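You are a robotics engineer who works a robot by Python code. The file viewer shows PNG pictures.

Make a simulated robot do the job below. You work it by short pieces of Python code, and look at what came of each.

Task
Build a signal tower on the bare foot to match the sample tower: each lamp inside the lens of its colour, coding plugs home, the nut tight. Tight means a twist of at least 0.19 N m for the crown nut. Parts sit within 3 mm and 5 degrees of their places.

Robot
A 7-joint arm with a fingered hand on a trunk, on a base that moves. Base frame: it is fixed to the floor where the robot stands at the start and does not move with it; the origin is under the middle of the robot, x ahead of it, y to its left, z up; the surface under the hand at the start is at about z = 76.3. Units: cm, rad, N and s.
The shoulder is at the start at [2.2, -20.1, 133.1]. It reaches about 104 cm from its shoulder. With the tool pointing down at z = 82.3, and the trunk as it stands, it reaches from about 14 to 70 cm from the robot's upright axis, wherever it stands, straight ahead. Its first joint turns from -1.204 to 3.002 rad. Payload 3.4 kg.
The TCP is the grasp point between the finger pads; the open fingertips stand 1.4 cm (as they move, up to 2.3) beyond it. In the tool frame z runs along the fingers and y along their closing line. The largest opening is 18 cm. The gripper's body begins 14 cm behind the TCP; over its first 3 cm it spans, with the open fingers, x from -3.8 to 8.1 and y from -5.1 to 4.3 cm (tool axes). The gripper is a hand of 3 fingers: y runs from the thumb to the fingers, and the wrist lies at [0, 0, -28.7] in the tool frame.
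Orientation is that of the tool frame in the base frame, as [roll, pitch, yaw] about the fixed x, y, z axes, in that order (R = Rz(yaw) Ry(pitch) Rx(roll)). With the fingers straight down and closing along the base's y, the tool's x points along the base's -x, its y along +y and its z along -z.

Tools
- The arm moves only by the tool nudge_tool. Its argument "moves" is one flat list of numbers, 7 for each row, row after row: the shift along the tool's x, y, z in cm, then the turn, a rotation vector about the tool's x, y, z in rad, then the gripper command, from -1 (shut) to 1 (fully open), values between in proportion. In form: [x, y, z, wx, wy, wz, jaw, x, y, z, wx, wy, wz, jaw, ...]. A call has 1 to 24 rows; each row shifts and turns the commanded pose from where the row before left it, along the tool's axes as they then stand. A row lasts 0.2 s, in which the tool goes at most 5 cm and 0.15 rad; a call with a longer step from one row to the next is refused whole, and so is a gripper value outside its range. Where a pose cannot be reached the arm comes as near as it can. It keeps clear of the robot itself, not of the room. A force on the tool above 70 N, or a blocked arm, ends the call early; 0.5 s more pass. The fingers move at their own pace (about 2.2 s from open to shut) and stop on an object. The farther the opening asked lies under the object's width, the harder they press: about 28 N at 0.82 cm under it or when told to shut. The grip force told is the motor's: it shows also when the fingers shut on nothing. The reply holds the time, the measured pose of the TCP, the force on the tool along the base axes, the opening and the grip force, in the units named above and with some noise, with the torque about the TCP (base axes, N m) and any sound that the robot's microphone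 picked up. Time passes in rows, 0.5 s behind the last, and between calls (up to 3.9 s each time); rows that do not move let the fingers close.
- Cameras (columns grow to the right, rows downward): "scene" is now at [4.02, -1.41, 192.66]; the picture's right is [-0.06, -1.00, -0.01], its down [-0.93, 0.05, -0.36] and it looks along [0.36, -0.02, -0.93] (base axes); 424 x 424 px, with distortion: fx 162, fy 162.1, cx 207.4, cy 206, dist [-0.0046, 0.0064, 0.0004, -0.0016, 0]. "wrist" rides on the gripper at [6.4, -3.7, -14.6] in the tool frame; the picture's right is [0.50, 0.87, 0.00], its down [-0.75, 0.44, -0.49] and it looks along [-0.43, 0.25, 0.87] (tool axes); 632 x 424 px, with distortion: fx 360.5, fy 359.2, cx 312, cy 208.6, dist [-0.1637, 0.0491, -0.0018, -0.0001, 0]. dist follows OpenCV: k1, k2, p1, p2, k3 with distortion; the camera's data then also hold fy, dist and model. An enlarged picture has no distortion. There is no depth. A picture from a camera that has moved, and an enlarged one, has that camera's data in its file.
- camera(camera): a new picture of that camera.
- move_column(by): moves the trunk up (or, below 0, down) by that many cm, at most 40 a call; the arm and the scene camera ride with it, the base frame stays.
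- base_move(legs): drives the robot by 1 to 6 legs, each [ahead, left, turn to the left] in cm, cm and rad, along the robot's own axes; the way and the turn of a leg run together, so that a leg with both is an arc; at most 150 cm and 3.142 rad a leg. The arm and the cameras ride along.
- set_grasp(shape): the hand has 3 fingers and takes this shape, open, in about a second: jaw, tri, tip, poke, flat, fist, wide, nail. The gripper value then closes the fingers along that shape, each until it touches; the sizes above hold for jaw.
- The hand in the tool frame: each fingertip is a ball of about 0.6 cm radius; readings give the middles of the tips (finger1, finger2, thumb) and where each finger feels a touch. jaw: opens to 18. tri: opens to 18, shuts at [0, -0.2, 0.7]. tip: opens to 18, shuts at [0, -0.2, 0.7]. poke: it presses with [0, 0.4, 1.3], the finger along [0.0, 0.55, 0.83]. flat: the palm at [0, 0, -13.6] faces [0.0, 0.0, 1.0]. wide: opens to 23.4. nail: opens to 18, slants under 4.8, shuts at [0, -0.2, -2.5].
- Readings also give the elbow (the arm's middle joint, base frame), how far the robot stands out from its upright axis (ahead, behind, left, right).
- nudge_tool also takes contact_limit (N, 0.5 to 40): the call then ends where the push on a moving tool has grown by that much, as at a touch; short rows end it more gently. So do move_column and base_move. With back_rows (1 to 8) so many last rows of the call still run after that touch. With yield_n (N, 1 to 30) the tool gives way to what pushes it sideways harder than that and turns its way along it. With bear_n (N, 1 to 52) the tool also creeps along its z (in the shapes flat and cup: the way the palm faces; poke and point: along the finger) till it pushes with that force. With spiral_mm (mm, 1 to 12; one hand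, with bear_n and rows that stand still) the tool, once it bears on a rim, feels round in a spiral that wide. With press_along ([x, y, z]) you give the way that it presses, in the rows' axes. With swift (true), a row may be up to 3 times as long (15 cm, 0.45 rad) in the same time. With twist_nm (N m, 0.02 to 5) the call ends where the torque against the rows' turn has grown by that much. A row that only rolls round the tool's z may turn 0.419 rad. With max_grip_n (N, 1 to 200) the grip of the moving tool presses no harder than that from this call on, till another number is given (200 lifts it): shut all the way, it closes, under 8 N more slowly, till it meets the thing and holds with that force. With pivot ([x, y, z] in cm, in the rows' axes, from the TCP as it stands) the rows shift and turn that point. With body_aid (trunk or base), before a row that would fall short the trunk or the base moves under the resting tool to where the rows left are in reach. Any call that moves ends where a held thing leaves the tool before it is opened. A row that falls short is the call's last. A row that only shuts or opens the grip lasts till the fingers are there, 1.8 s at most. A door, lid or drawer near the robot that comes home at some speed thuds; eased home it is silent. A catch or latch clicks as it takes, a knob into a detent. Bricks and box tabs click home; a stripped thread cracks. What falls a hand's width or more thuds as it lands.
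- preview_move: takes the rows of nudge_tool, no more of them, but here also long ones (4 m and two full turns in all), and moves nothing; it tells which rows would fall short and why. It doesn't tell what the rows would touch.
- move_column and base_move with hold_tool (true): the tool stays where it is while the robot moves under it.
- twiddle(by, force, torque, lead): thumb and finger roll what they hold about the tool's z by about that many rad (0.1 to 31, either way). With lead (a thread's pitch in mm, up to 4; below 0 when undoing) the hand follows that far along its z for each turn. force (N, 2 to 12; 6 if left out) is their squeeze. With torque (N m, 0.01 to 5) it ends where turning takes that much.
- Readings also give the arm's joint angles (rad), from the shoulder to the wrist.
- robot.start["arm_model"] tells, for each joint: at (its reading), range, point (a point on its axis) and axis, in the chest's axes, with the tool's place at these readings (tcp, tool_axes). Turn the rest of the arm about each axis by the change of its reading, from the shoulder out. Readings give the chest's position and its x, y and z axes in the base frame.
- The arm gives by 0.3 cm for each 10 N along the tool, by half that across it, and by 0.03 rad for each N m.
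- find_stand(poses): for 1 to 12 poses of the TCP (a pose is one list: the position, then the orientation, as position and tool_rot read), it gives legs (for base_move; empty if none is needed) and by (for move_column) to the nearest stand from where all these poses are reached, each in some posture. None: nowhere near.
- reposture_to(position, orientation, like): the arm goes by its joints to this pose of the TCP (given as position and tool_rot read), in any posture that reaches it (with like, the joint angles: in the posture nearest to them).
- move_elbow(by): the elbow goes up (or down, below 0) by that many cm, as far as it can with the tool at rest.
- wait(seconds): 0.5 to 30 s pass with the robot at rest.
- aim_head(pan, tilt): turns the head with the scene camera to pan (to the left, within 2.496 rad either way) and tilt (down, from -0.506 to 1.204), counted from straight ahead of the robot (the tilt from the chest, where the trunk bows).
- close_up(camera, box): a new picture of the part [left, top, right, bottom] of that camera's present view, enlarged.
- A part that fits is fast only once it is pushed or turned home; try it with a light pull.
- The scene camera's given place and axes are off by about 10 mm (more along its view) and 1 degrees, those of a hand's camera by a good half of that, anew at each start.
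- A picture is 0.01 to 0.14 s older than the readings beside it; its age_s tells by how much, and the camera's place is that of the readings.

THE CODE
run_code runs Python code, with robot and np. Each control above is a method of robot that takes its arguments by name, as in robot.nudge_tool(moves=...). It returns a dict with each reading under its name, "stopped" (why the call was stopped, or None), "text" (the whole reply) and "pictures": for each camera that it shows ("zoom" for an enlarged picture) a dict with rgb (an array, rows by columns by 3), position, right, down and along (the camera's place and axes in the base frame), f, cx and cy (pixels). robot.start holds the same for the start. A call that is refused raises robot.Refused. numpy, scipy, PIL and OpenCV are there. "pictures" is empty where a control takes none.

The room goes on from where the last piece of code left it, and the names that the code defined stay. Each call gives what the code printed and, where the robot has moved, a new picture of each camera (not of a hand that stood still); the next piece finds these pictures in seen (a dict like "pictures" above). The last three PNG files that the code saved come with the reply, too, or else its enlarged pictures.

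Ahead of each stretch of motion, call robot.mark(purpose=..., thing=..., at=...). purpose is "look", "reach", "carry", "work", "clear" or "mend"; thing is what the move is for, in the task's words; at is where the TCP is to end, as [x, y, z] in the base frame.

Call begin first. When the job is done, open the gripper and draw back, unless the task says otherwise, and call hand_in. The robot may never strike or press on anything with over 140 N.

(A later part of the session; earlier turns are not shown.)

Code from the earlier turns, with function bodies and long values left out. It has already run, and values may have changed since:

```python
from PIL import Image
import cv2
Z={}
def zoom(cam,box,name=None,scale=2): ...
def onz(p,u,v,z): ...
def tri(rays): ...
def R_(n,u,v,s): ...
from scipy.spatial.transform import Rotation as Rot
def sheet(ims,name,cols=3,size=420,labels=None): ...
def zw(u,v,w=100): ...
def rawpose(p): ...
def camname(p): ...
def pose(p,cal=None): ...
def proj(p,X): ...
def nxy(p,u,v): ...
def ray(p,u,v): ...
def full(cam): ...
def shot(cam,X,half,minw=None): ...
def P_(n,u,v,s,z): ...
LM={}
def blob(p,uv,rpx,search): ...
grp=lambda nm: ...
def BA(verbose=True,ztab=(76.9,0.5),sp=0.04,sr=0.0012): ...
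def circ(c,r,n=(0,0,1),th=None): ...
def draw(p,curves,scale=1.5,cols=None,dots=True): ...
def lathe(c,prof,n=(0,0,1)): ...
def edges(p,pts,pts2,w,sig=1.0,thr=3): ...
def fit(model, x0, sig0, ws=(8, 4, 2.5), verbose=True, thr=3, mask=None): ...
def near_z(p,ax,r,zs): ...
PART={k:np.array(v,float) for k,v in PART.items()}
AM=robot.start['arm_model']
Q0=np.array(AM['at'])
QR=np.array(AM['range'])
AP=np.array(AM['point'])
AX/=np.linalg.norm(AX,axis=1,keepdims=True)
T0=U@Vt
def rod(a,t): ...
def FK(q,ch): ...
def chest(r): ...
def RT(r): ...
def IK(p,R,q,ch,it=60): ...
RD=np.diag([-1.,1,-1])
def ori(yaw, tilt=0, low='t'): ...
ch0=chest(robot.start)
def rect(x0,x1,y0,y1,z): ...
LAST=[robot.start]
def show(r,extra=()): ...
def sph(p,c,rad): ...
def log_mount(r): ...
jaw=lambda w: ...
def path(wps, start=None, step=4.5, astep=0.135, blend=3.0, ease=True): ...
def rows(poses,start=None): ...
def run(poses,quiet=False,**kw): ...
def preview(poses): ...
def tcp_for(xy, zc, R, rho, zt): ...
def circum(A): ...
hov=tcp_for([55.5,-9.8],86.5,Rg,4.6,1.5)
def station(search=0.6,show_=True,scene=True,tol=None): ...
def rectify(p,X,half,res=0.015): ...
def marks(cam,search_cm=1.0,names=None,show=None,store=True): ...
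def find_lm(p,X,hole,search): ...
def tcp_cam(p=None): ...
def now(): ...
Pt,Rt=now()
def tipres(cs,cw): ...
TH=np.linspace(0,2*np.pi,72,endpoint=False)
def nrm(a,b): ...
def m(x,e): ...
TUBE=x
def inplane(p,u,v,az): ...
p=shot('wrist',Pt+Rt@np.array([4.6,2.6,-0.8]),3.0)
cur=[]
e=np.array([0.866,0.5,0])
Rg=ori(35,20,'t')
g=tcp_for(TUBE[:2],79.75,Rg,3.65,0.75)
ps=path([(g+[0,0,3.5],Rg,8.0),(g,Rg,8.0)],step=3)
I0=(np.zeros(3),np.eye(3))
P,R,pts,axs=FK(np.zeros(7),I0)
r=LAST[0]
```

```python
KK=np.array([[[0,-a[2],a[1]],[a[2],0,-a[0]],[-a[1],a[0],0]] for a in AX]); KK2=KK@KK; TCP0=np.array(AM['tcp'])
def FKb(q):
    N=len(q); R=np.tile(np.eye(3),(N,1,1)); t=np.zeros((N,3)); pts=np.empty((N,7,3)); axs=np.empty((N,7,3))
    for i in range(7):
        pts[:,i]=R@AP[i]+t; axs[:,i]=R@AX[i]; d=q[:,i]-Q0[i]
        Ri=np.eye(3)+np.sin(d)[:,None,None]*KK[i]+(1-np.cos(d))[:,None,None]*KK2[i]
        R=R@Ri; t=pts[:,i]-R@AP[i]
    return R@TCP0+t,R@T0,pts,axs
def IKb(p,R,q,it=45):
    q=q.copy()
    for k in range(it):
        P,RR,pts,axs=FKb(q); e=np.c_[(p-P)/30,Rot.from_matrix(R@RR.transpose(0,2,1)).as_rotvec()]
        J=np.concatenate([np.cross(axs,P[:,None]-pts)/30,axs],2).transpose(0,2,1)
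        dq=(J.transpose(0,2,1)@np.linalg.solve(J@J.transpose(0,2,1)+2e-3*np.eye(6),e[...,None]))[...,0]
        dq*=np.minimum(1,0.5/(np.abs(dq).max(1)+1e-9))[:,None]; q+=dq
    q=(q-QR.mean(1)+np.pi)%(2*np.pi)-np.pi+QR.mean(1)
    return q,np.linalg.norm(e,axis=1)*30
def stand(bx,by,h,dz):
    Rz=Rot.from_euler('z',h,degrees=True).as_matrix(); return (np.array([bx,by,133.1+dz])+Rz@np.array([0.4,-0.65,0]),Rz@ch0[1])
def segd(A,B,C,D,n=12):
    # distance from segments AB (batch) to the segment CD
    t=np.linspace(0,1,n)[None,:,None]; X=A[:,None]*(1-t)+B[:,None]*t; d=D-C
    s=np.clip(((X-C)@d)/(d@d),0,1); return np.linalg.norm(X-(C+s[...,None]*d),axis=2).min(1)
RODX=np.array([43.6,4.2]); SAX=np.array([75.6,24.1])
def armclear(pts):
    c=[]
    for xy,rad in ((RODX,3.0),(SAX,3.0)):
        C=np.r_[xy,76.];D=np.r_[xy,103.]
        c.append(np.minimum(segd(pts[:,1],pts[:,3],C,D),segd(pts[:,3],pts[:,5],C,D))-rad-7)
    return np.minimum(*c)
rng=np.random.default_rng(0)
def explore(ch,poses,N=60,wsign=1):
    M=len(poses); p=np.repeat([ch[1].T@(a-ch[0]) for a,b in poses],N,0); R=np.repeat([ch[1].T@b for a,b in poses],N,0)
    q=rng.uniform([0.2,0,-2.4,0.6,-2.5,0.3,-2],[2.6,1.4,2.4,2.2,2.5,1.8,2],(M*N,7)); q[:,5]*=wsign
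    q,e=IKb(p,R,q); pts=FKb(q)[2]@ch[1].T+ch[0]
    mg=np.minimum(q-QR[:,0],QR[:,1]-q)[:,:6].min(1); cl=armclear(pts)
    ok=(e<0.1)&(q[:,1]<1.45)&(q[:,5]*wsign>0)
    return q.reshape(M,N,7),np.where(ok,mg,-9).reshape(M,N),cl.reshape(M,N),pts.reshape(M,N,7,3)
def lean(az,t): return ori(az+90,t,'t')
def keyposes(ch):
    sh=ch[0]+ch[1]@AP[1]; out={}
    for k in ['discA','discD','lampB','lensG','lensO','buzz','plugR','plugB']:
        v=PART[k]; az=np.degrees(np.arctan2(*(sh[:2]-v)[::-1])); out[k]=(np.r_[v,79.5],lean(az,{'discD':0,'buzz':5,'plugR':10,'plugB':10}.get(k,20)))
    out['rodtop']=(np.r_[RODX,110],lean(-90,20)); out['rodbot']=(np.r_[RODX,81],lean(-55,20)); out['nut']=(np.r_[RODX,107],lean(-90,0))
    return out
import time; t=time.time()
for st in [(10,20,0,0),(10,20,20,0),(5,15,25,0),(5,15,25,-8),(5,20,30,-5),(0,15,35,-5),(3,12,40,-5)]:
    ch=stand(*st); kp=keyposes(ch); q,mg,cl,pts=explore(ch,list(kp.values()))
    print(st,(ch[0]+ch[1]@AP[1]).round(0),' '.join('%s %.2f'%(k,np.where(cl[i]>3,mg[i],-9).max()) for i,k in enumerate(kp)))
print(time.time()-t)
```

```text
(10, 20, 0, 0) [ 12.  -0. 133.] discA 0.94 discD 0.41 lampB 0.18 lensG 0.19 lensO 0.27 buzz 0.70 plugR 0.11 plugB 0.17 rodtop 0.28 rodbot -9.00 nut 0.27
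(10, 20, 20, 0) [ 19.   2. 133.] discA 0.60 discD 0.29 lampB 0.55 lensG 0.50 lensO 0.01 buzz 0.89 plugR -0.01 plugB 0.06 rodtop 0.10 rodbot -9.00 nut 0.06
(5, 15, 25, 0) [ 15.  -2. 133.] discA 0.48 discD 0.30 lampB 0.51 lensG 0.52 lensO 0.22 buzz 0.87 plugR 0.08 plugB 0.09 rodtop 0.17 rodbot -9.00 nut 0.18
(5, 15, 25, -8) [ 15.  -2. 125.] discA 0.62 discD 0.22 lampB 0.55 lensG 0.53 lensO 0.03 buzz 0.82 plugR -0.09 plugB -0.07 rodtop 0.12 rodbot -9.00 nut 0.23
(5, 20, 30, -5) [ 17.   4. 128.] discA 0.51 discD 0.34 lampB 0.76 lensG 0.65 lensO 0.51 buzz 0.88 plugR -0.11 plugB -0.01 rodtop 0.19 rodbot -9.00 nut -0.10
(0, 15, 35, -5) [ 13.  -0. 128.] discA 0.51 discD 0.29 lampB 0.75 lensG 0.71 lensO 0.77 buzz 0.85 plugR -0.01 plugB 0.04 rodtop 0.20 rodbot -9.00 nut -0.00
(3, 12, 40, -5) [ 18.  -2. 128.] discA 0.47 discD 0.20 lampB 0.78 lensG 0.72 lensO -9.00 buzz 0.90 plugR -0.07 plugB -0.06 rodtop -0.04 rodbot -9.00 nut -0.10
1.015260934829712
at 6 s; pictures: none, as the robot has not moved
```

```python
def keyposes(ch):
    sh=ch[0]+ch[1]@AP[1]; out={}
    for k,t,offs in [('discA',20,[0]),('discD',0,[0]),('lampB',20,[0]),('lensG',20,[0]),('lensO',22,[-30,0]),('buzz',6,[0])]:
        v=PART[k]; az=np.degrees(np.arctan2(*(sh[:2]-v)[::-1])); out[k]=[(np.r_[v,79.5],lean(az+o,t)) for o in offs]
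    for k in ('plugR','plugB'): out[k]=[(np.r_[PART[k],79],lean(a,10)) for a in (-130,-90,180)]
    out['H1']=[(np.array([37.2,9.3,80]),lean(a,15)) for a in (180,)]; out['H4']=[(np.array([37.6,-1.4,80]),lean(a,15)) for a in (180,)]
    for a in (-135,-90,-60):
        out['top%d'%a]=[(np.r_[RODX,110],lean(a,20))]; out['bot%d'%a]=[(np.r_[RODX,81],lean(a,20))]
    out['nut']=[(np.r_[RODX,107],lean(-90,0))]
    return out
def evalst(st,detail=False):
    ch=stand(*st); kp=keyposes(ch); L=[(k,p) for k,v in kp.items() for p in v]
    q,mg,cl,pts=explore(ch,[p for k,p in L],80); s=np.where(cl>0,mg,-9); best={}
    for i,(k,p) in enumerate(L):
        j=s[i].argmax()
        if k not in best or s[i,j]>best[k][0]: best[k]=(s[i,j],q[i,j],pts[i,j,3],cl[i,j])
    print(st,(ch[0]+ch[1]@AP[1]).round(0),' '.join('%s %.2f'%(k,v[0]) for k,v in best.items()))
    if detail:
        for k,v in best.items(): print('   ',k,v[1],v[2].round(0),round(v[3]))
evalst((3,17,20,0),True)
for st in [(0,17,20,0),(0,17,20,-6),(0,17,20,6),(-3,17,30,0),(-3,22,30,0),(-3,22,30,-6),(3,22,15,0),(3,25,15,-4),(10,20,0,0)]: evalst(st)
```

```text
(3, 17, 20, 0) [ 12.  -1. 133.] discA 0.96 discD 0.39 lampB 0.46 lensG 0.50 lensO 0.58 buzz 0.71 plugR 0.23 plugB 0.35 H1 0.21 H4 0.15 top-135 0.07 bot-135 0.32 top-90 0.28 bot-90 0.54 top-60 0.41 bot-60 0.67 nut 0.28
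    discA [ 0.07  1.45 -0.68  0.99 -1.56  0.69 -2.53] [ 28. -36. 127.] 32
    discD [1.03 0.2  2.15 2.13 2.26 1.51 2.01] [ 44.  -0. 112.] 0
    lampB [ 1.08  0.06 -1.46  1.08 -2.21  1.09 -2.65] [ 44.  12. 115.] 4
    lensG [ 0.99  0.1  -1.52  1.48 -2.36  1.22 -2.49] [ 42.   9. 112.] 0
    lensO [ 1.16  0.18 -1.44  0.62 -1.97  0.9  -2.85] [ 46.   8. 118.] 3
    buzz [ 0.96  0.65 -0.88  0.74 -2.12  1.29 -2.88] [ 45. -12. 116.] 9
    plugR [ 0.84  1.2  -1.62  2.28 -2.29  1.04 -3.14] [ 35. -29. 122.] 3
    plugB [-0.65  0.44  0.55  2.17 -2.31  1.66  1.78] [  0. -24. 104.] 10
    H1 [ 1.49  0.74 -2.31  2.3  -2.46  1.2  -0.93] [ 48. -14. 128.] 4
    H4 [ 0.48  1.35 -1.25  2.36 -2.57  1.2  -1.59] [ 30. -34. 124.] 5
    top-135 [ 0.1   1.26  0.23  2.44 -1.67  1.69 -2.76] [ 28. -34. 123.] 25
    bot-135 [-0.21  1.22 -0.36  2.2  -2.32  1.02 -2.81] [ 24. -35. 118.] 1
    top-90 [ 0.09  1.25  0.19  2.23 -1.47  1.68  2.6 ] [ 28. -34. 122.] 25
    bot-90 [ 1.14  1.39 -1.86  1.97 -1.72  0.67  2.46] [ 33. -33. 128.] 1
    top-60 [ 0.65  1.43 -0.52  2.1  -1.29  1.59  2.03] [ 31. -34. 129.] 25
    bot-60 [ 0.8   1.31 -1.43  1.84 -1.56  0.93  1.8 ] [ 33. -32. 125.] 1
    nut [ 1.36  1.3  -1.25  2.23 -1.55  1.69  2.85] [ 37. -31. 131.] 22
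(0, 17, 20, 0) [  9.  -1. 133.] discA 0.84 discD 0.43 lampB 0.44 lensG 0.49 lensO 0.37 buzz 0.47 plugR 0.30 plugB 0.43 H1 0.27 H4 0.22 top-135 0.15 bot-135 0.39 top-90 0.23 bot-90 0.62 top-60 0.50 bot-60 0.75 nut 0.37
(0, 17, 20, -6) [  9.  -1. 127.] discA 0.71 discD 0.32 lampB 0.48 lensG 0.52 lensO 0.56 buzz 0.63 plugR 0.19 plugB 0.26 H1 0.17 H4 0.11 top-135 0.20 bot-135 0.29 top-90 0.34 bot-90 0.52 top-60 0.46 bot-60 0.65 nut 0.39
(0, 17, 20, 6) [  9.  -1. 139.] discA 0.68 discD 0.45 lampB 0.38 lensG 0.48 lensO 0.15 buzz 0.48 plugR 0.44 plugB 0.58 H1 0.34 H4 0.26 top-135 0.14 bot-135 0.52 top-90 0.36 bot-90 0.75 top-60 0.51 bot-60 0.88 nut 0.37
(-3, 17, 30, 0) [  9.   1. 133.] discA 0.73 discD 0.39 lampB 0.65 lensG 0.67 lensO 0.48 buzz 0.52 plugR 0.30 plugB 0.43 H1 0.26 H4 0.22 top-135 0.16 bot-135 0.40 top-90 0.38 bot-90 0.62 top-60 0.40 bot-60 0.76 nut 0.23
(-3, 22, 30, 0) [  9.   6. 133.] discA 0.58 discD 0.54 lampB 0.77 lensG 0.65 lensO 0.66 buzz 0.59 plugR 0.28 plugB 0.36 H1 0.22 H4 0.23 top-135 0.05 bot-135 0.43 top-90 0.10 bot-90 0.53 top-60 0.30 bot-60 0.67 nut 0.26
(-3, 22, 30, -6) [  9.   6. 127.] discA 0.64 discD 0.48 lampB 0.81 lensG 0.75 lensO 0.80 buzz 0.64 plugR 0.18 plugB 0.31 H1 0.11 H4 0.14 top-135 0.11 bot-135 0.33 top-90 0.13 bot-90 0.43 top-60 0.25 bot-60 0.50 nut 0.09
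(3, 22, 15, 0) [ 10.   3. 133.] discA 0.74 discD 0.50 lampB 0.49 lensG 0.53 lensO 0.59 buzz 0.61 plugR 0.27 plugB 0.40 H1 0.20 H4 0.20 top-135 0.13 bot-135 0.38 top-90 0.05 bot-90 0.61 top-60 0.41 bot-60 0.73 nut 0.31
(3, 25, 15, -4) [ 10.   6. 129.] discA 0.70 discD 0.52 lampB 0.58 lensG 0.58 lensO 0.71 buzz 0.69 plugR 0.19 plugB 0.37 H1 0.11 H4 0.13 top-135 0.18 bot-135 0.33 top-90 0.39 bot-90 0.56 top-60 0.23 bot-60 0.68 nut 0.33
(10, 20, 0, 0) [ 12.  -0. 133.] discA 0.94 discD 0.39 lampB 0.20 lensG 0.14 lensO 0.30 buzz 0.71 plugR 0.22 plugB 0.39 H1 0.20 H4 0.15 top-135 0.06 bot-135 0.31 top-90 0.27 bot-90 0.54 top-60 0.41 bot-60 0.66 nut 0.27
at 6 s; pictures: none, as the robot has not moved
```

```python
def simIK(poses,q,ch,lam=2e-3,sub=3):
    # least-motion tracking, as a guess of the arm's own choice
    q=np.array(q,float); out=[]
    for p,R,*_ in poses:
        q,e=IK(p,R,q,ch,30); out.append((q.copy(),e))
    return out
r=LAST[0]; chN=chest(r); qn=np.array(r['joint angles']); Pn,Rn=now()
A=np.array([55.,-21,97]); 
s=simIK(path([(Pn+[0,0,5],Rn,8),(A,Rn,8)]),qn,chN); qa=s[-1][0]; print(qa,s[-1][1])
ch2=stand(0,17,20,0)
# pose that the base move turns into a hover over the tube
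Rg=ori(30,20,'t'); Bw=np.array([55.6,-10.5,96])
M=chN[1]@ch2[1].T; B=chN[0]+M@(Bw-ch2[0]); RB=M@Rg; print('B',B)
for ws in (1,-1):
    q,mg,cl,pts=explore(chN,[(B,RB)],300,ws); q,mg,pts=q[0],mg[0],pts[0]
    for ez in (120,126,132,137):
        ok=np.where(mg>0.1)[0]
        if not len(ok): continue
        ok=ok[pts[ok,3,1]<-15]; j=ok[np.abs(pts[ok,3,2]-ez).argmin()]
        t=np.linspace(0,1,21)[:,None]; Pp,Rp,_,_=FKb(qa*(1-t)+q[j]*t); Pp=Pp@chN[1].T+chN[0]
        print(ws,q[j],'elbow',pts[j,3].round(0),'mid',Pp[10].round(0),'min z',Pp[:,2].min().round(0),'dev',np.linalg.norm(Pp-(A*(1-t)+B*t),axis=1).max().round(0),'tilt',np.degrees(np.arccos(-Rp[:,2,2])).max().round(0))
```

```text
[-0.83  2.44 -0.24  1.53 -0.18  0.94  0.42] 0.00010084672455550769
B [ 52.77 -24.49  95.67]
1 [ 0.28  1.21 -0.19  1.44 -1.59  1.69  1.37] elbow [ 19. -35. 120.] mid [ 47. -28. 101.] min z 96.0 dev 10.0 tilt 23.0
1 [ 0.52  1.37 -0.64  1.44 -1.38  1.5   1.35] elbow [ 19. -37. 126.] mid [ 47. -31. 102.] min z 96.0 dev 12.0 tilt 22.0
1 [ 1.59  1.44 -1.91  1.45 -1.17  1.32  1.3 ] elbow [ 20. -37. 132.] mid [ 41. -38. 101.] min z 94.0 dev 21.0 tilt 28.0
1 [ 2.03  1.4  -2.44  1.46 -1.08  1.24  1.26] elbow [ 21. -37. 134.] mid [ 39. -38.  98.] min z 92.0 dev 24.0 tilt 33.0
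-1 [ 0.2   1.24 -0.14  1.84  1.62 -1.67 -1.4 ] elbow [ 18. -36. 121.] mid [ 74. -48. 111.] min z 95.0 dev 35.0 tilt 54.0
-1 [ 0.32  1.36 -0.35  1.84  1.71 -1.53 -1.41] elbow [ 18. -37. 125.] mid [ 73. -49. 111.] min z 95.0 dev 36.0 tilt 52.0
-1 [ 1.96  1.45 -2.2   1.83  1.91 -1.27 -1.48] elbow [ 20. -37. 134.] mid [ 56. -63. 109.] min z 91.0 dev 42.0 tilt 53.0
-1 [ 2.17  1.42 -2.44  1.83  1.95 -1.23 -1.49] elbow [ 20. -37. 135.] mid [ 54. -62. 106.] min z 89.0 dev 42.0 tilt 52.0
at 6 s; pictures: none, as the robot has not moved
```

```python
P1=np.array([46.74,-13.29,116.7]); q1=np.array([-0.22,1.97,0.337,2.04,-1.187,1.477,2.136])
s=simIK(path([(hov,ori(35,20,'t'),8)],start=(P1,RD)),q1,chN); print('sim',s[-1][0],'real [-1.143 2.33 0.25 1.541 -0.592 0.819 0.876]')
def trip(q,ch,wps,name):
    P,R,_,_=FK(q,ch); ps=path([(p,Rr,None) for p,Rr in wps],start=(P,R)); s=simIK(ps,q,ch); Q=np.array([a for a,e in s])
    pts=FKb(Q)[2]@ch[1].T+ch[0]
    print('%-7s'%name,len(ps),Q[-1],'elbow',pts[-1,3].round(0),'err %.1f'%max(e for a,e in s),'margin %.2f'%np.minimum(Q-QR[:,0],QR[:,1]-Q).min(),'clear %.0f'%armclear(pts).min()); return Q[-1]
for qB in ([0.52,1.37,-0.64,1.44,-1.38,1.5,1.35],[1.2,1.44,-1.45,1.45,-1.2,1.35,1.3],[1.59,1.44,-1.91,1.45,-1.17,1.32,1.3]):
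    q,_=IK(Bw,Rg,qB,ch2); print(q)
    top=(np.r_[RODX,111],lean(-60,20)); bot=(np.r_[RODX,81],lean(-60,20))
    q=trip(q,ch2,[(np.r_[PART['tube'],80.5],Rg)],'tube')
    q=trip(q,ch2,[(np.r_[PART['tube'],105],Rg),top],'top'); q=trip(q,ch2,[bot],'bot'); q=trip(q,ch2,[top],'top')
    q=trip(q,ch2,[(np.r_[PART['discA'],95],ori(0,20,'1')),(np.r_[PART['discA'],79],ori(0,20,'1'))],'discA')
    q=trip(q,ch2,[(np.r_[PART['discA'],95],ori(0,20,'1')),top],'top')
    q=trip(q,ch2,[(np.r_[46,25,111],lean(-90,20)),(np.r_[PART['lampB'],92],lean(-120,20)),(np.r_[PART['lampB'],79],lean(-120,20))],'lampB')
    q=trip(q,ch2,[(np.r_[PART['lampB'],92],lean(-120,20)),(np.r_[46,25,111],lean(-90,20)),top],'top')
    q=trip(q,ch2,[(np.r_[42,25,111],lean(-90,20)),(np.r_[PART['lensG'],92],lean(-120,20)),(np.r_[PART['lensG'],80],lean(-120,20))],'lensG')
```

```text
sim [-1.11  2.4   0.13  1.55 -0.42  0.77  0.75] real [-1.143 2.33 0.25 1.541 -0.592 0.819 0.876]
[ 0.52  1.37 -0.64  1.44 -1.39  1.5   1.35]
tube    5 [ 0.41  1.19 -0.73  1.25 -1.48  1.3   1.22] elbow [ 29. -31. 119.] err 0.0 margin 0.54 clear 18
top     11 [ 0.74  1.35 -0.55  2.   -1.32  1.68  2.01] elbow [ 30. -33. 127.] err 0.0 margin 0.33 clear 19
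bot     9 [ 0.34  1.2  -0.79  1.76 -1.66  1.16  1.74] elbow [ 28. -31. 119.] err 0.0 margin 0.38 clear 1
top     9 [ 0.74  1.34 -0.54  2.   -1.32  1.68  2.01] elbow [ 30. -33. 127.] err 0.0 margin 0.33 clear 2
discA   18 [ 0.41  1.4  -1.06  0.85 -1.33  0.65  1.28] elbow [ 26. -34. 125.] err 0.0 margin 0.37 clear 26
top     18 [ 0.68  1.32 -0.47  2.   -1.34  1.71  2.02] elbow [ 30. -33. 126.] err 0.0 margin 0.30 clear 26
lampB   17 [ 0.67 -0.12 -0.56  1.04 -2.8   1.33  2.95] elbow [ 31.  14. 105.] err 2.6 margin 0.03 clear -2
top     17 [ 0.51  1.08 -0.13  1.99 -1.47  1.96  2.07] elbow [ 31. -29. 119.] err 1.8 margin 0.03 clear -2
lensG   17 [ 0.37 -0.07 -0.59  1.51 -2.81  1.5   2.97] elbow [23.  9. 98.] err 7.8 margin 0.03 clear 0
[ 1.2   1.44 -1.46  1.45 -1.24  1.37  1.32]
tube    5 [ 0.98  1.29 -1.58  1.26 -1.16  1.08  1.16] elbow [ 32. -31. 125.] err 0.0 margin 0.69 clear 18
top     11 [ 1.41  1.45 -1.32  2.   -1.23  1.53  1.96] elbow [ 29. -34. 133.] err 0.0 margin 0.45 clear 19
bot     9 [ 1.    1.28 -1.62  1.76 -1.47  0.92  1.73] elbow [ 32. -31. 125.] err 0.0 margin 0.50 clear 1
top     9 [ 1.42  1.45 -1.33  2.01 -1.23  1.53  1.96] elbow [ 29. -34. 133.] err 0.0 margin 0.48 clear 2
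discA   18 [ 1.    1.42 -1.86  0.87 -1.07  0.54  1.23] elbow [ 28. -34. 128.] err 0.0 margin 0.48 clear 26
top     18 [ 1.48  1.45 -1.39  2.01 -1.22  1.52  1.96] elbow [ 29. -34. 133.] err 0.0 margin 0.49 clear 26
lampB   17 [ 1.48 -0.12 -2.54  0.83 -0.7   0.52  2.97] elbow [ 42.  18. 127.] err 6.0 margin 0.03 clear 17
top     17 [ 2.52  1.39 -2.53  2.01 -1.12  1.37  1.89] elbow [ 28. -34. 139.] err 5.4 margin 0.03 clear 19
lensG   17 [ 1.58 -0.04 -2.54  1.29 -0.66  0.28  2.97] elbow [ 44.  15. 131.] err 12.8 margin 0.03 clear 17
[ 1.59  1.44 -1.91  1.46 -1.17  1.32  1.3 ]
tube    5 [ 1.31  1.28 -2.03  1.28 -1.01  0.98  1.11] elbow [ 33. -30. 128.] err 0.0 margin 0.54 clear 18
top     11 [ 1.83  1.45 -1.77  2.01 -1.2   1.48  1.94] elbow [ 29. -34. 134.] err 0.0 margin 0.49 clear 19
bot     9 [ 1.36  1.25 -2.07  1.76 -1.37  0.8   1.71] elbow [ 34. -30. 128.] err 0.0 margin 0.49 clear 1
top     9 [ 1.85  1.45 -1.79  2.01 -1.2   1.48  1.94] elbow [ 29. -34. 135.] err 0.0 margin 0.50 clear 2
discA   18 [ 1.35  1.4  -2.36  0.89 -0.87  0.47  1.16] elbow [ 29. -33. 129.] err 0.0 margin 0.21 clear 26
top     18 [ 1.98  1.45 -1.93  2.01 -1.19  1.46  1.93] elbow [ 29. -34. 135.] err 0.0 margin 0.19 clear 26
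lampB   17 [ 1.48 -0.12 -2.54  0.83 -0.7   0.52  2.97] elbow [ 42.  18. 127.] err 6.0 margin 0.03 clear 17
top     17 [ 2.52  1.39 -2.53  2.01 -1.12  1.37  1.89] elbow [ 28. -34. 139.] err 5.4 margin 0.03 clear 19
lensG   17 [ 1.58 -0.04 -2.54  1.29 -0.66  0.28  2.97] elbow [ 44.  15. 131.] err 12.8 margin 0.03 clear 17
at 6 s; pictures: none, as the robot has not moved
```

```python
Rg=ori(30,23,'t'); Bw=np.array([55.6,-10.5,95]); B=chN[0]+M@(Bw-ch2[0]); RB=M@Rg
qB,e=IK(B,RB,[1.3,1.44,-1.58,1.45,-1.22,1.35,1.32],chN); print(qB,e)
Pn,Rn=now(); A=np.array([55.,-20,95])
ps=path([(Pn+[0,0,5],Rn,8),(A,Rn,8)]); preview(ps)
robot.mark(purpose='mend',thing='base tube (arm posture at its joint ends)',at=B.tolist())
r=run(ps)
if not r['stopped']:
    try:
        r=robot.reposture_to(position=B.tolist(),orientation=Rot.from_matrix(RB).as_euler('xyz').tolist(),like=qB.tolist()); show(r,['elbow'])
    except robot.Refused as ex: print('refused',ex)
```

```text
[ 1.27  1.43 -1.59  1.4  -1.15  1.35  1.25] 0.0004506294294860008
5 rows: every row is in reach | fingertips at the last pose, as now bent (base frame): [[50.4, -20.2, 95.0], [56.9, -15.6, 95.0], [57.4, -23.3, 92.7]]
clock 8.2 | stopped None | position [55.07, -19.81, 94.91] | tool_rot [2.793, 0.003, -2.53] | contact_force [-0.4, 0.2, -0.4] | torque [0.0, 0.0, 0.01] | grip_width 7.89 | grip_force 0.0 | fingertips [[4.03, 2.24, 0.83], [-4.03, 2.29, 0.76], [-0.03, -4.57, 0.72]] | joint angles [-0.871, 2.332, -0.08, 1.524, -0.386, 0.935, 0.595] | joints allow a turn about the tool's z of [2.618, -3.84]
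clock 13.3 | stopped None | position [52.67, -24.42, 94.66] | tool_rot [2.738, -0.007, -2.968] | contact_force [-0.3, -0.7, -0.2] | torque [0.01, 0.0, 0.0] | grip_width 7.89 | grip_force 0.1 | fingertips [[4.03, 2.24, 0.83], [-4.03, 2.29, 0.76], [-0.03, -4.57, 0.72]] | joint angles [1.136, 1.426, -1.445, 1.417, -1.187, 1.354, 1.279] | elbow [20.04, -37.35, 130.18]
at 13 s; pictures: scene, wrist
```

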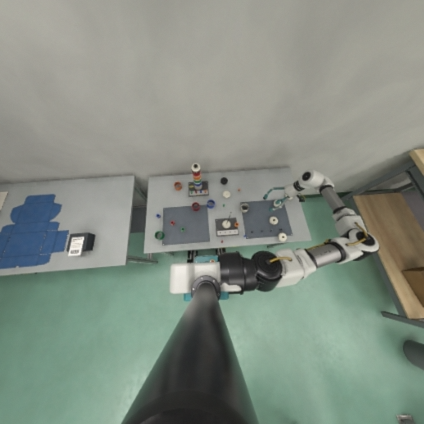

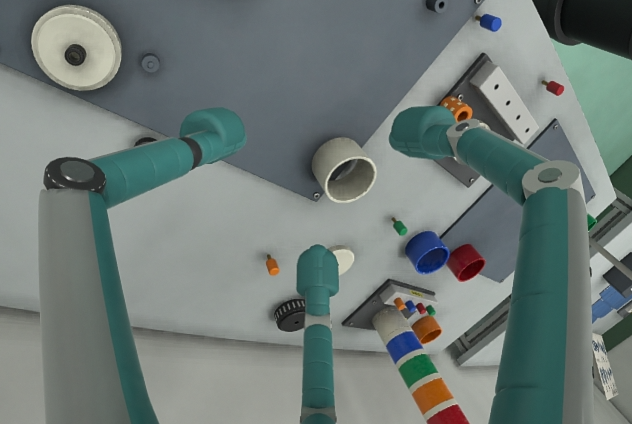

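```python
station(0.6); BA()
pw=shot('wrist',np.r_[PART['discB'],78],4.2); Z['discB_w']=pw
Z['discB_s']=shot('scene',np.r_[PART['discB'],78],4.2)
# keep enlarged scene pictures of every part from this stand
SP={k:[shot('scene',np.r_[v,78.5],4)] for k,v in PART.items()}
for k,v in PART.items():
    p=shot('wrist',np.r_[v,78.5],4 if k[:4] in('disc','lens','buzz','cap','tube') else 2.2,minw=50)
    if p is not None: SP[k].append(p)
sheet([v[1]['rgb'] for v in SP.values() if len(v)>1],'a',4,450,[k for k,v in SP.items() if len(v)>1])
robot.mark(purpose='reach',thing='base tube',at=Bw.tolist())
r=robot.base_move(legs=[[-10.39,-1.64,0.349]]); show(r,['elbow','robot x, y, heading','chest position'])
```

```text
scene n 12 / 12 median err [-0.01  0.  ] 
wrist n 8 / 8 median err [-0.15  0.01] ['F1', 'F4', 'S2', 'S4', 'H1', 'H2', 'H3', 'H4']
rms px 0.12 max 0.38 F2 0
scene rot deg [-0.04 -0.59 -1.03] shift [ 0.75 -0.09 -0.33] sd [0.12 0.1  0.12] [0.19 0.26 0.17]
wrist rot deg [-0.08 -0.41 -0.02] shift [-0.14  0.28 -1.07] sd [0.08 0.1  0.1 ] [0.04 0.04 0.09]
z [77.16 77.36 79.1 ] [0.1  0.09 0.09] H1 [37.24  9.33 79.1 ] [0.08 0.08]
(1, 'scene') [-0.   0.1  0.2] [0.001, -0.004, -0.013]
(1, 'wrist') [ 0.5 -0.6 -0. ] [-0.004, -0.014, 0.005]
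(2, 'scene') [ 0.   0.2 -0.1] [-0.0, -0.001, 0.008]
(2, 'wrist') [ 0.4 -0.7  0.1] [-0.035, -0.014, 0.015]
(3, 'scene') [-0.  -0.  -0.3] [0.004, 0.002, 0.008]
(3, 'wrist') [ 0.   1.1 -0. ] [0.031, -0.0, -0.015]
clock 15.0 | stopped None | position [55.5, -10.38, 94.74] | tool_rot [2.739, -0.004, -2.619] | contact_force [-0.4, 0.4, 0.1] | torque [0.02, -0.02, 0.0] | grip_width 7.89 | grip_force 0.0 | fingertips [[4.03, 2.24, 0.83], [-4.03, 2.29, 0.76], [-0.03, -4.57, 0.72]] | joint angles [1.138, 1.426, -1.445, 1.417, -1.189, 1.354, 1.281] | elbow [29.3, -33.62, 130.43] | robot x, y, heading [-0.05, 17.13, 0.351] | chest position [0.74, 16.46, 133.5]
at 15 s; pictures: scene, wrist, b.png, a.png
```

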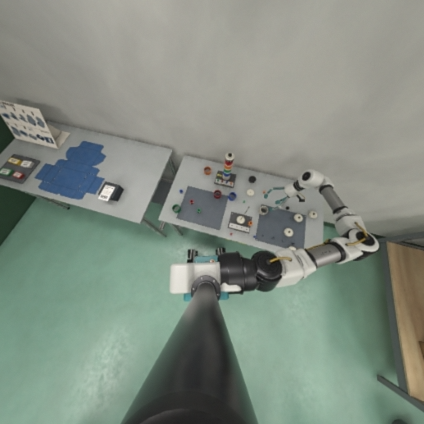

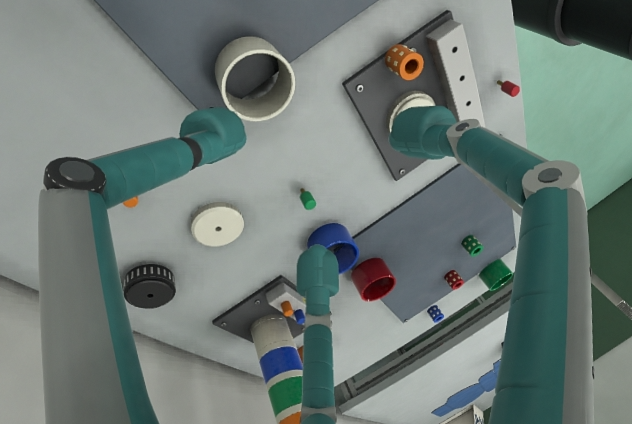

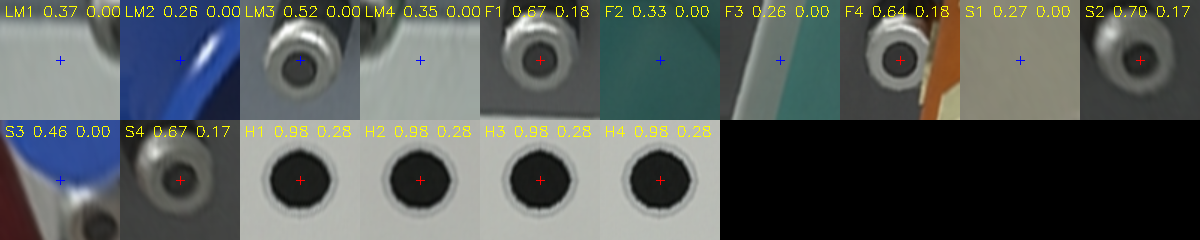

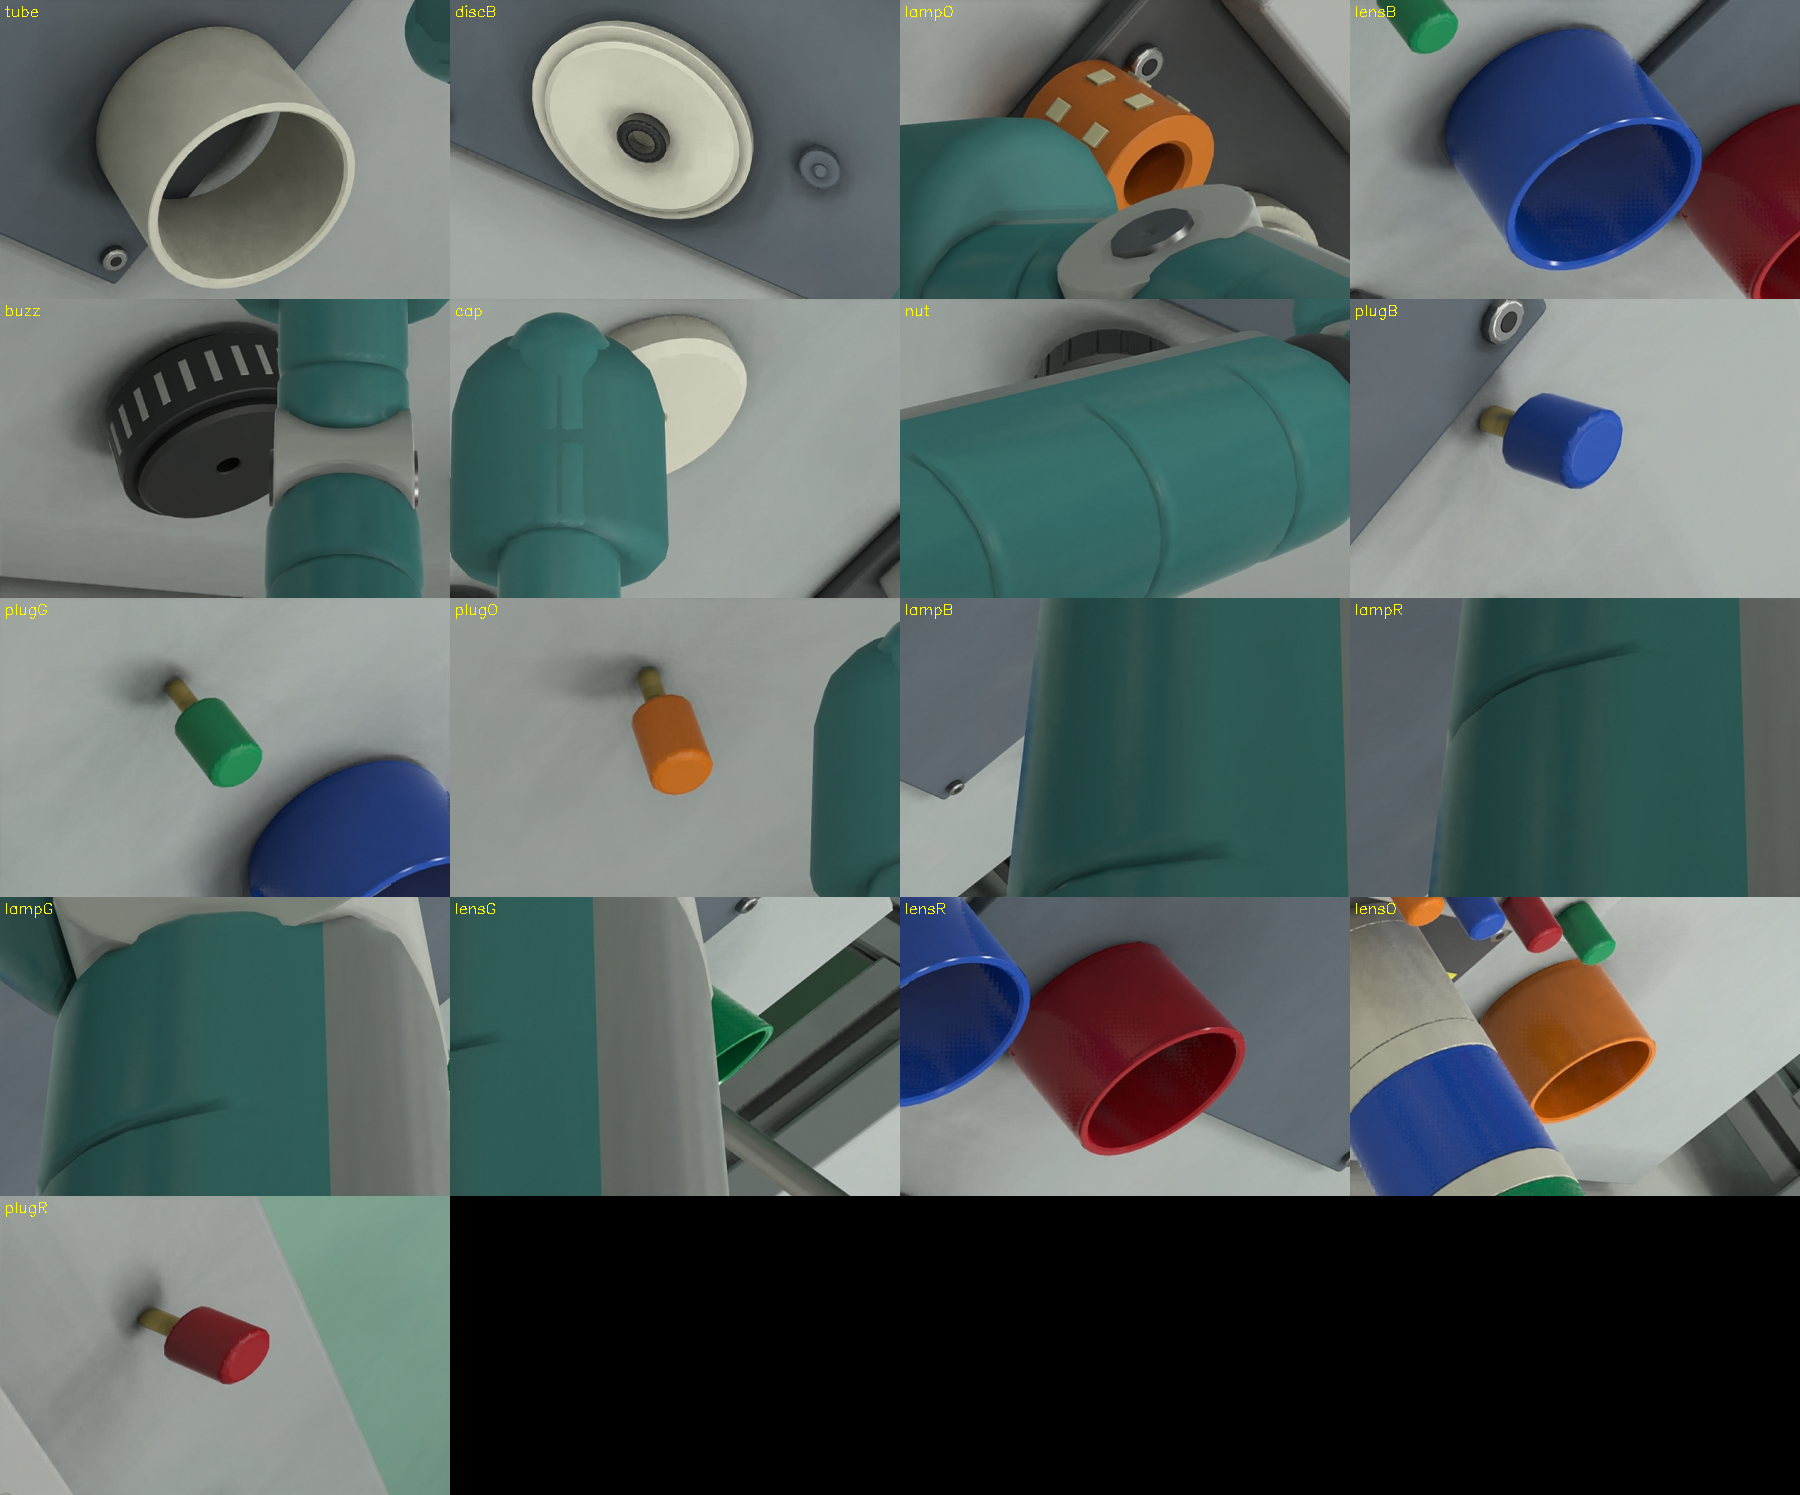

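```python
station(0.6); BA()
def fit_ring(xy,ztop,ro=2.925,ri=2.63,cams=('wrist','scene'),extra=(),tilt=0.003,show=None,sz=0.3,ws=(7,4,2)):
    P=[p for p in [shot(c,np.r_[xy,ztop],ro*1.35+0.3) for c in cams] if p is not None]+list(extra)
    m=lambda x,e:[(p,circ(x[:3],rr,nrm(x[3],x[4]),TH+e)) for p in P for rr in (ro,ri)]
    x=fit(m,[*xy,ztop,0,0],[.3,.3,sz,tilt,tilt],ws=ws)
    if show: sheet([cv2.resize(draw(q,[a for p,a in m(x,0) if p is q],1),(632,421)) for q in P],show,3,632)
    return x
x=fit_ring(TUBE[:2],80.9,show='a'); TUBE=x
# foot: spigot and flange circles from the scene camera
pf=shot('scene',[43.6,4.2,78.3],4.5); Z['foot_s']=pf
pr=shot('scene',[43.6,4.2,104],3); Z['rodtop_s']=pr
pr2=shot('wrist',[43.6,4.2,103.5],2); Z['rodtop_w']=pr2
ims=[draw(pf,[np.array([43.6,4.2,78.35])]),draw(pr,[np.array([43.6,4.2,z]) for z in (104,105)])]
if pr2: ims.append(draw(pr2,[np.array([43.6,4.2,z]) for z in (104,105)])[:,156:156+636][:631])
sheet([cv2.resize(i,(636,636)) for i in ims],'c',3,636)
print('plate centre line',(LM['F1']+LM['F2']+LM['F3']+LM['F4'])/4,(LM['H2']+LM['H3'])/2)
Rg=ori(30,23,'t'); g=tcp_for(TUBE[:2],79.7,Rg,3.65,0.75)
ps=path([(g,Rg,8),(g+[0,0,20],Rg,8),(np.r_[RODX,111],Rg,8),(np.r_[RODX,81],Rg,8)]); preview(ps)
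```

```text
scene n 10 / 10 median err [-0.04 -0.07] 
wrist n 7 / 7 median err [-0.07  0.1 ] ['F1', 'F2', 'S2', 'S4', 'H2', 'H3', 'H4']
rms px 0.12 max 0.38 S3 0
scene rot deg [-0.07 -0.6  -1.01] shift [ 0.73 -0.16 -0.4 ] sd [0.11 0.09 0.11] [0.17 0.23 0.16]
wrist rot deg [-0.07 -0.4  -0.01] shift [-0.14  0.28 -1.08] sd [0.07 0.09 0.09] [0.04 0.03 0.08]
z [77.14 77.34 79.08] [0.09 0.08 0.08] H1 [37.25  9.37 79.08] [0.07 0.07]
(2, 'scene') [ 0.1  0.1 -0. ] [-0.0, -0.001, 0.006]
(2, 'wrist') [ 0.2 -0.9  0.2] [-0.047, -0.004, 0.034]
(3, 'scene') [ 0.1 -0.1 -0.3] [0.004, 0.002, 0.006]
(3, 'wrist') [-0.1  0.9  0. ] [0.026, 0.007, -0.006]
(4, 'scene') [-0.2  0.2 -0. ] [0.001, 0.0, 0.008]
(4, 'wrist') [ 0.7  0.6 -0.8] [0.016, -0.025, -0.031]
fit [55.486, -10.103, 80.834, 0.0, -0.0] n 277 in 234 med 0.32
plate centre line [44.04  4.23 77.34] [37.45  3.98 79.08]
20 rows: every row is in reach | fingertips at the last pose, as now bent (base frame): [[39.0, 4.2, 81.2], [45.9, 8.2, 81.2], [45.6, 0.7, 78.6]]
at 15 s; pictures: scene, wrist, b.png, a.png, c.png
```

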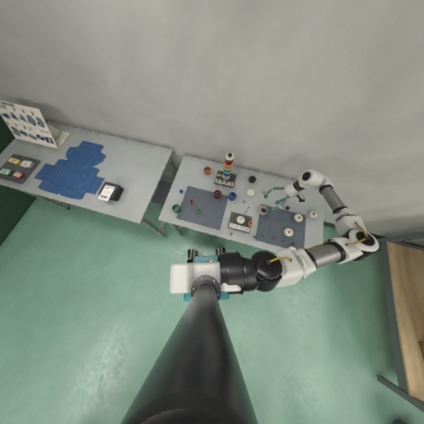

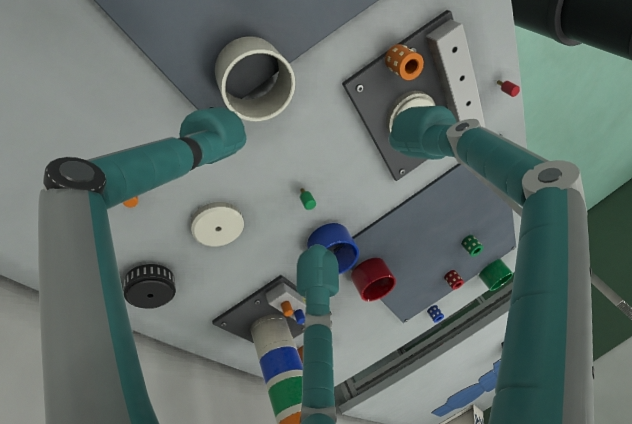

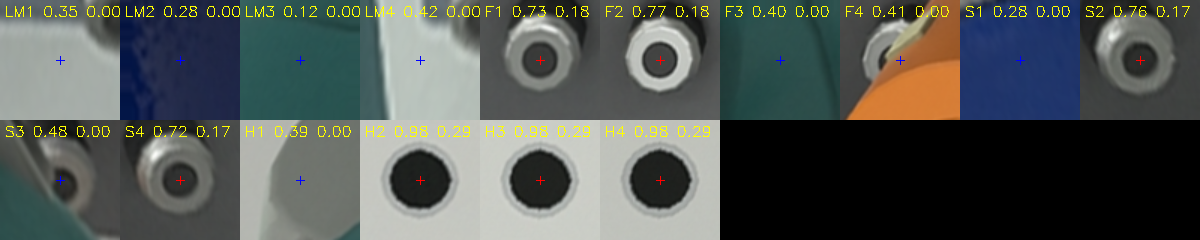

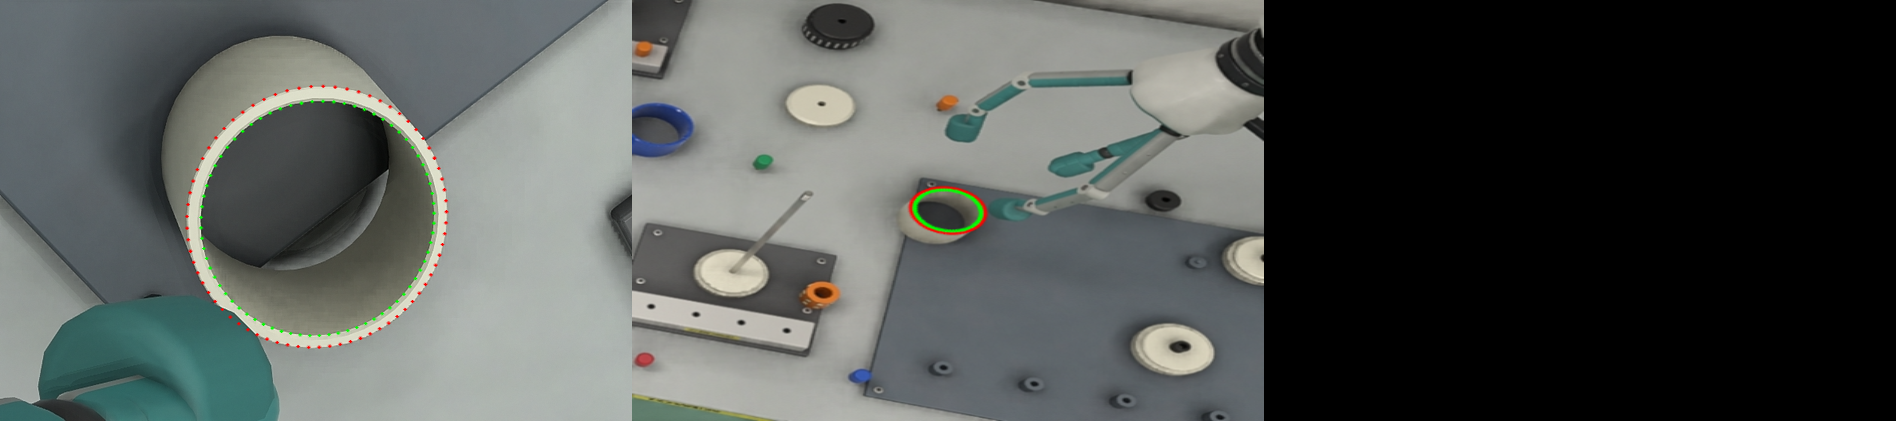

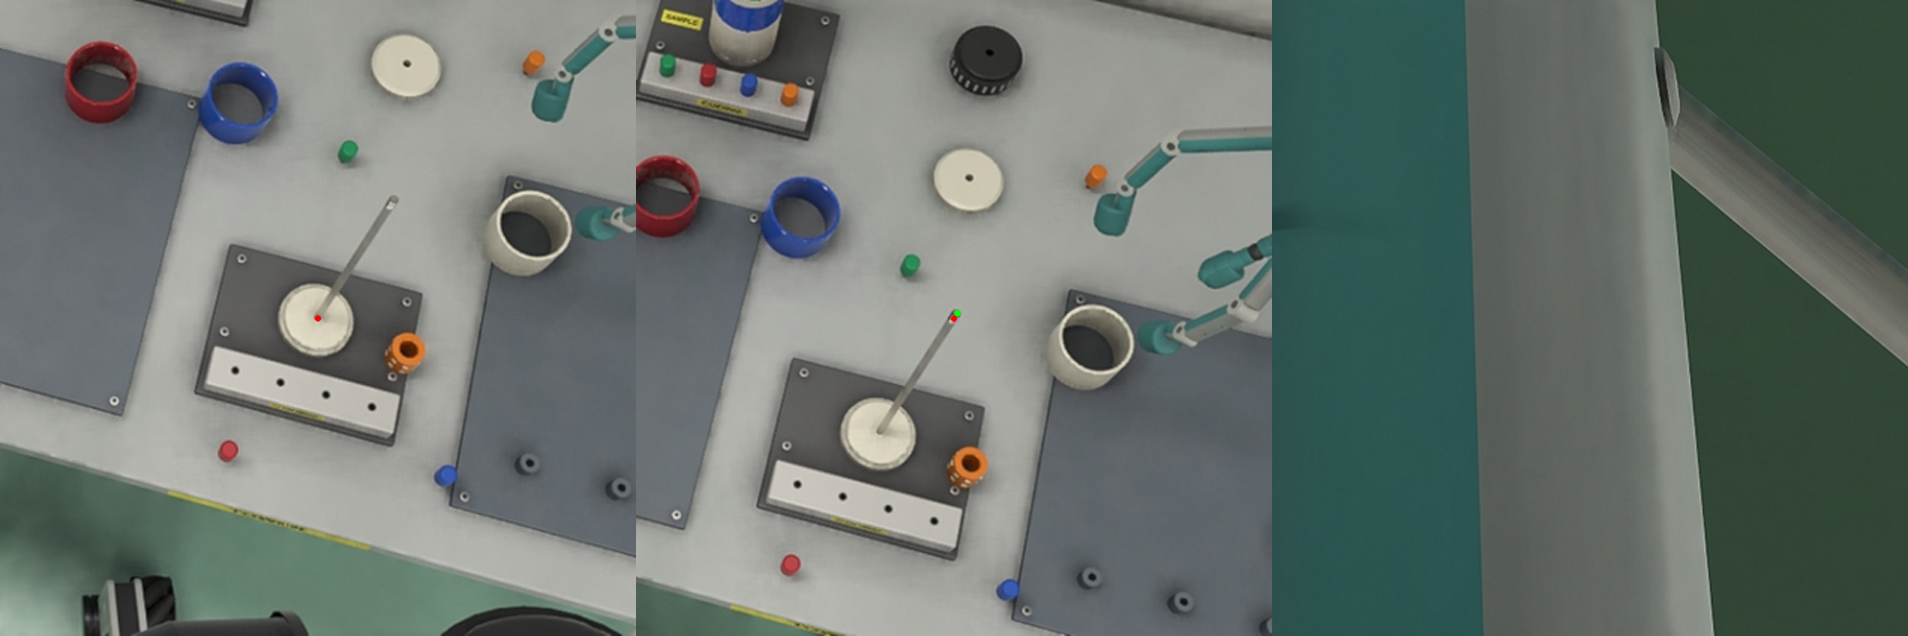

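```python
robot.mark(purpose='reach',thing='base tube',at=g.tolist())
ps=path([(g+[0,0,5],Rg,8.0),(g,Rg,8.0)],step=4)
ps.append((g,Rg,0.0))
r=run(ps,max_grip_n=10)
print(r['text']); print(g, now()[0])
x=fit_ring(TUBE[:2],80.85,cams=('wrist',),tilt=0.03,show='a')
```

```text
clock 18.0 | stopped None | position [55.91, -10.48, 80.41] | tool_rot [2.742, -0.004, -2.62] | contact_force [0.0, -0.4, 0.3] | torque [-0.01, 0.0, 0.01] | grip_width 5.67 | grip_force 10.2 | fingertips [[2.95, 1.8, 0.72], [-3.04, 1.7, 0.67], [0.04, -3.28, 0.57]] | joint angles [0.922, 1.265, -1.503, 1.206, -1.127, 1.122, 1.108] | touch [[2.72, 1.59, 0.61], [-2.77, 1.54, 0.62], [-0.03, -2.86, 0.82]] | joints allow a turn about the tool's z of [1.92, -4.014]
clock: 18.0
position: [55.91, -10.48, 80.41]
tool_rot: [2.742, -0.004, -2.62]
contact_force: [0.0, -0.4, 0.3]
torque: [-0.01, 0.0, 0.01]
grip_width: 5.67
grip_force: 10.2
shape: jaw
fingertips: [[2.95, 1.8, 0.72], [-3.04, 1.7, 0.67], [0.04, -3.28, 0.57]]
touch: [[2.72, 1.59, 0.61], [-2.77, 1.54, 0.62], [-0.03, -2.86, 0.82]]
joint angles: [0.922, 1.265, -1.503, 1.206, -1.127, 1.122, 1.108]
elbow: [32.12, -30.39, 124.83]
joints allow a turn about the tool's z of: [1.92, -4.014]
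trunk travel left (down, up): [-44.1, 10.1]
robot x, y, heading: [-0.05, 17.12, 0.351]
stands out: [50.2, 27.6, 26.8, 67.2]
chest position: [0.79, 16.49, 133.5]
chest axes: [[0.9403, 0.3402, -0.0079], [-0.3401, 0.9404, 0.0065], [0.0096, -0.0034, 0.9999]]
head pan, tilt: [-0.056, 1.201]
[ 55.71 -10.49  80.39] [ 55.92 -10.6   80.23]
fit [55.534, -10.195, 80.868, 0.011, -0.021] n 68 in 49 med 0.55
at 18 s; pictures: scene, wrist, a.png
```

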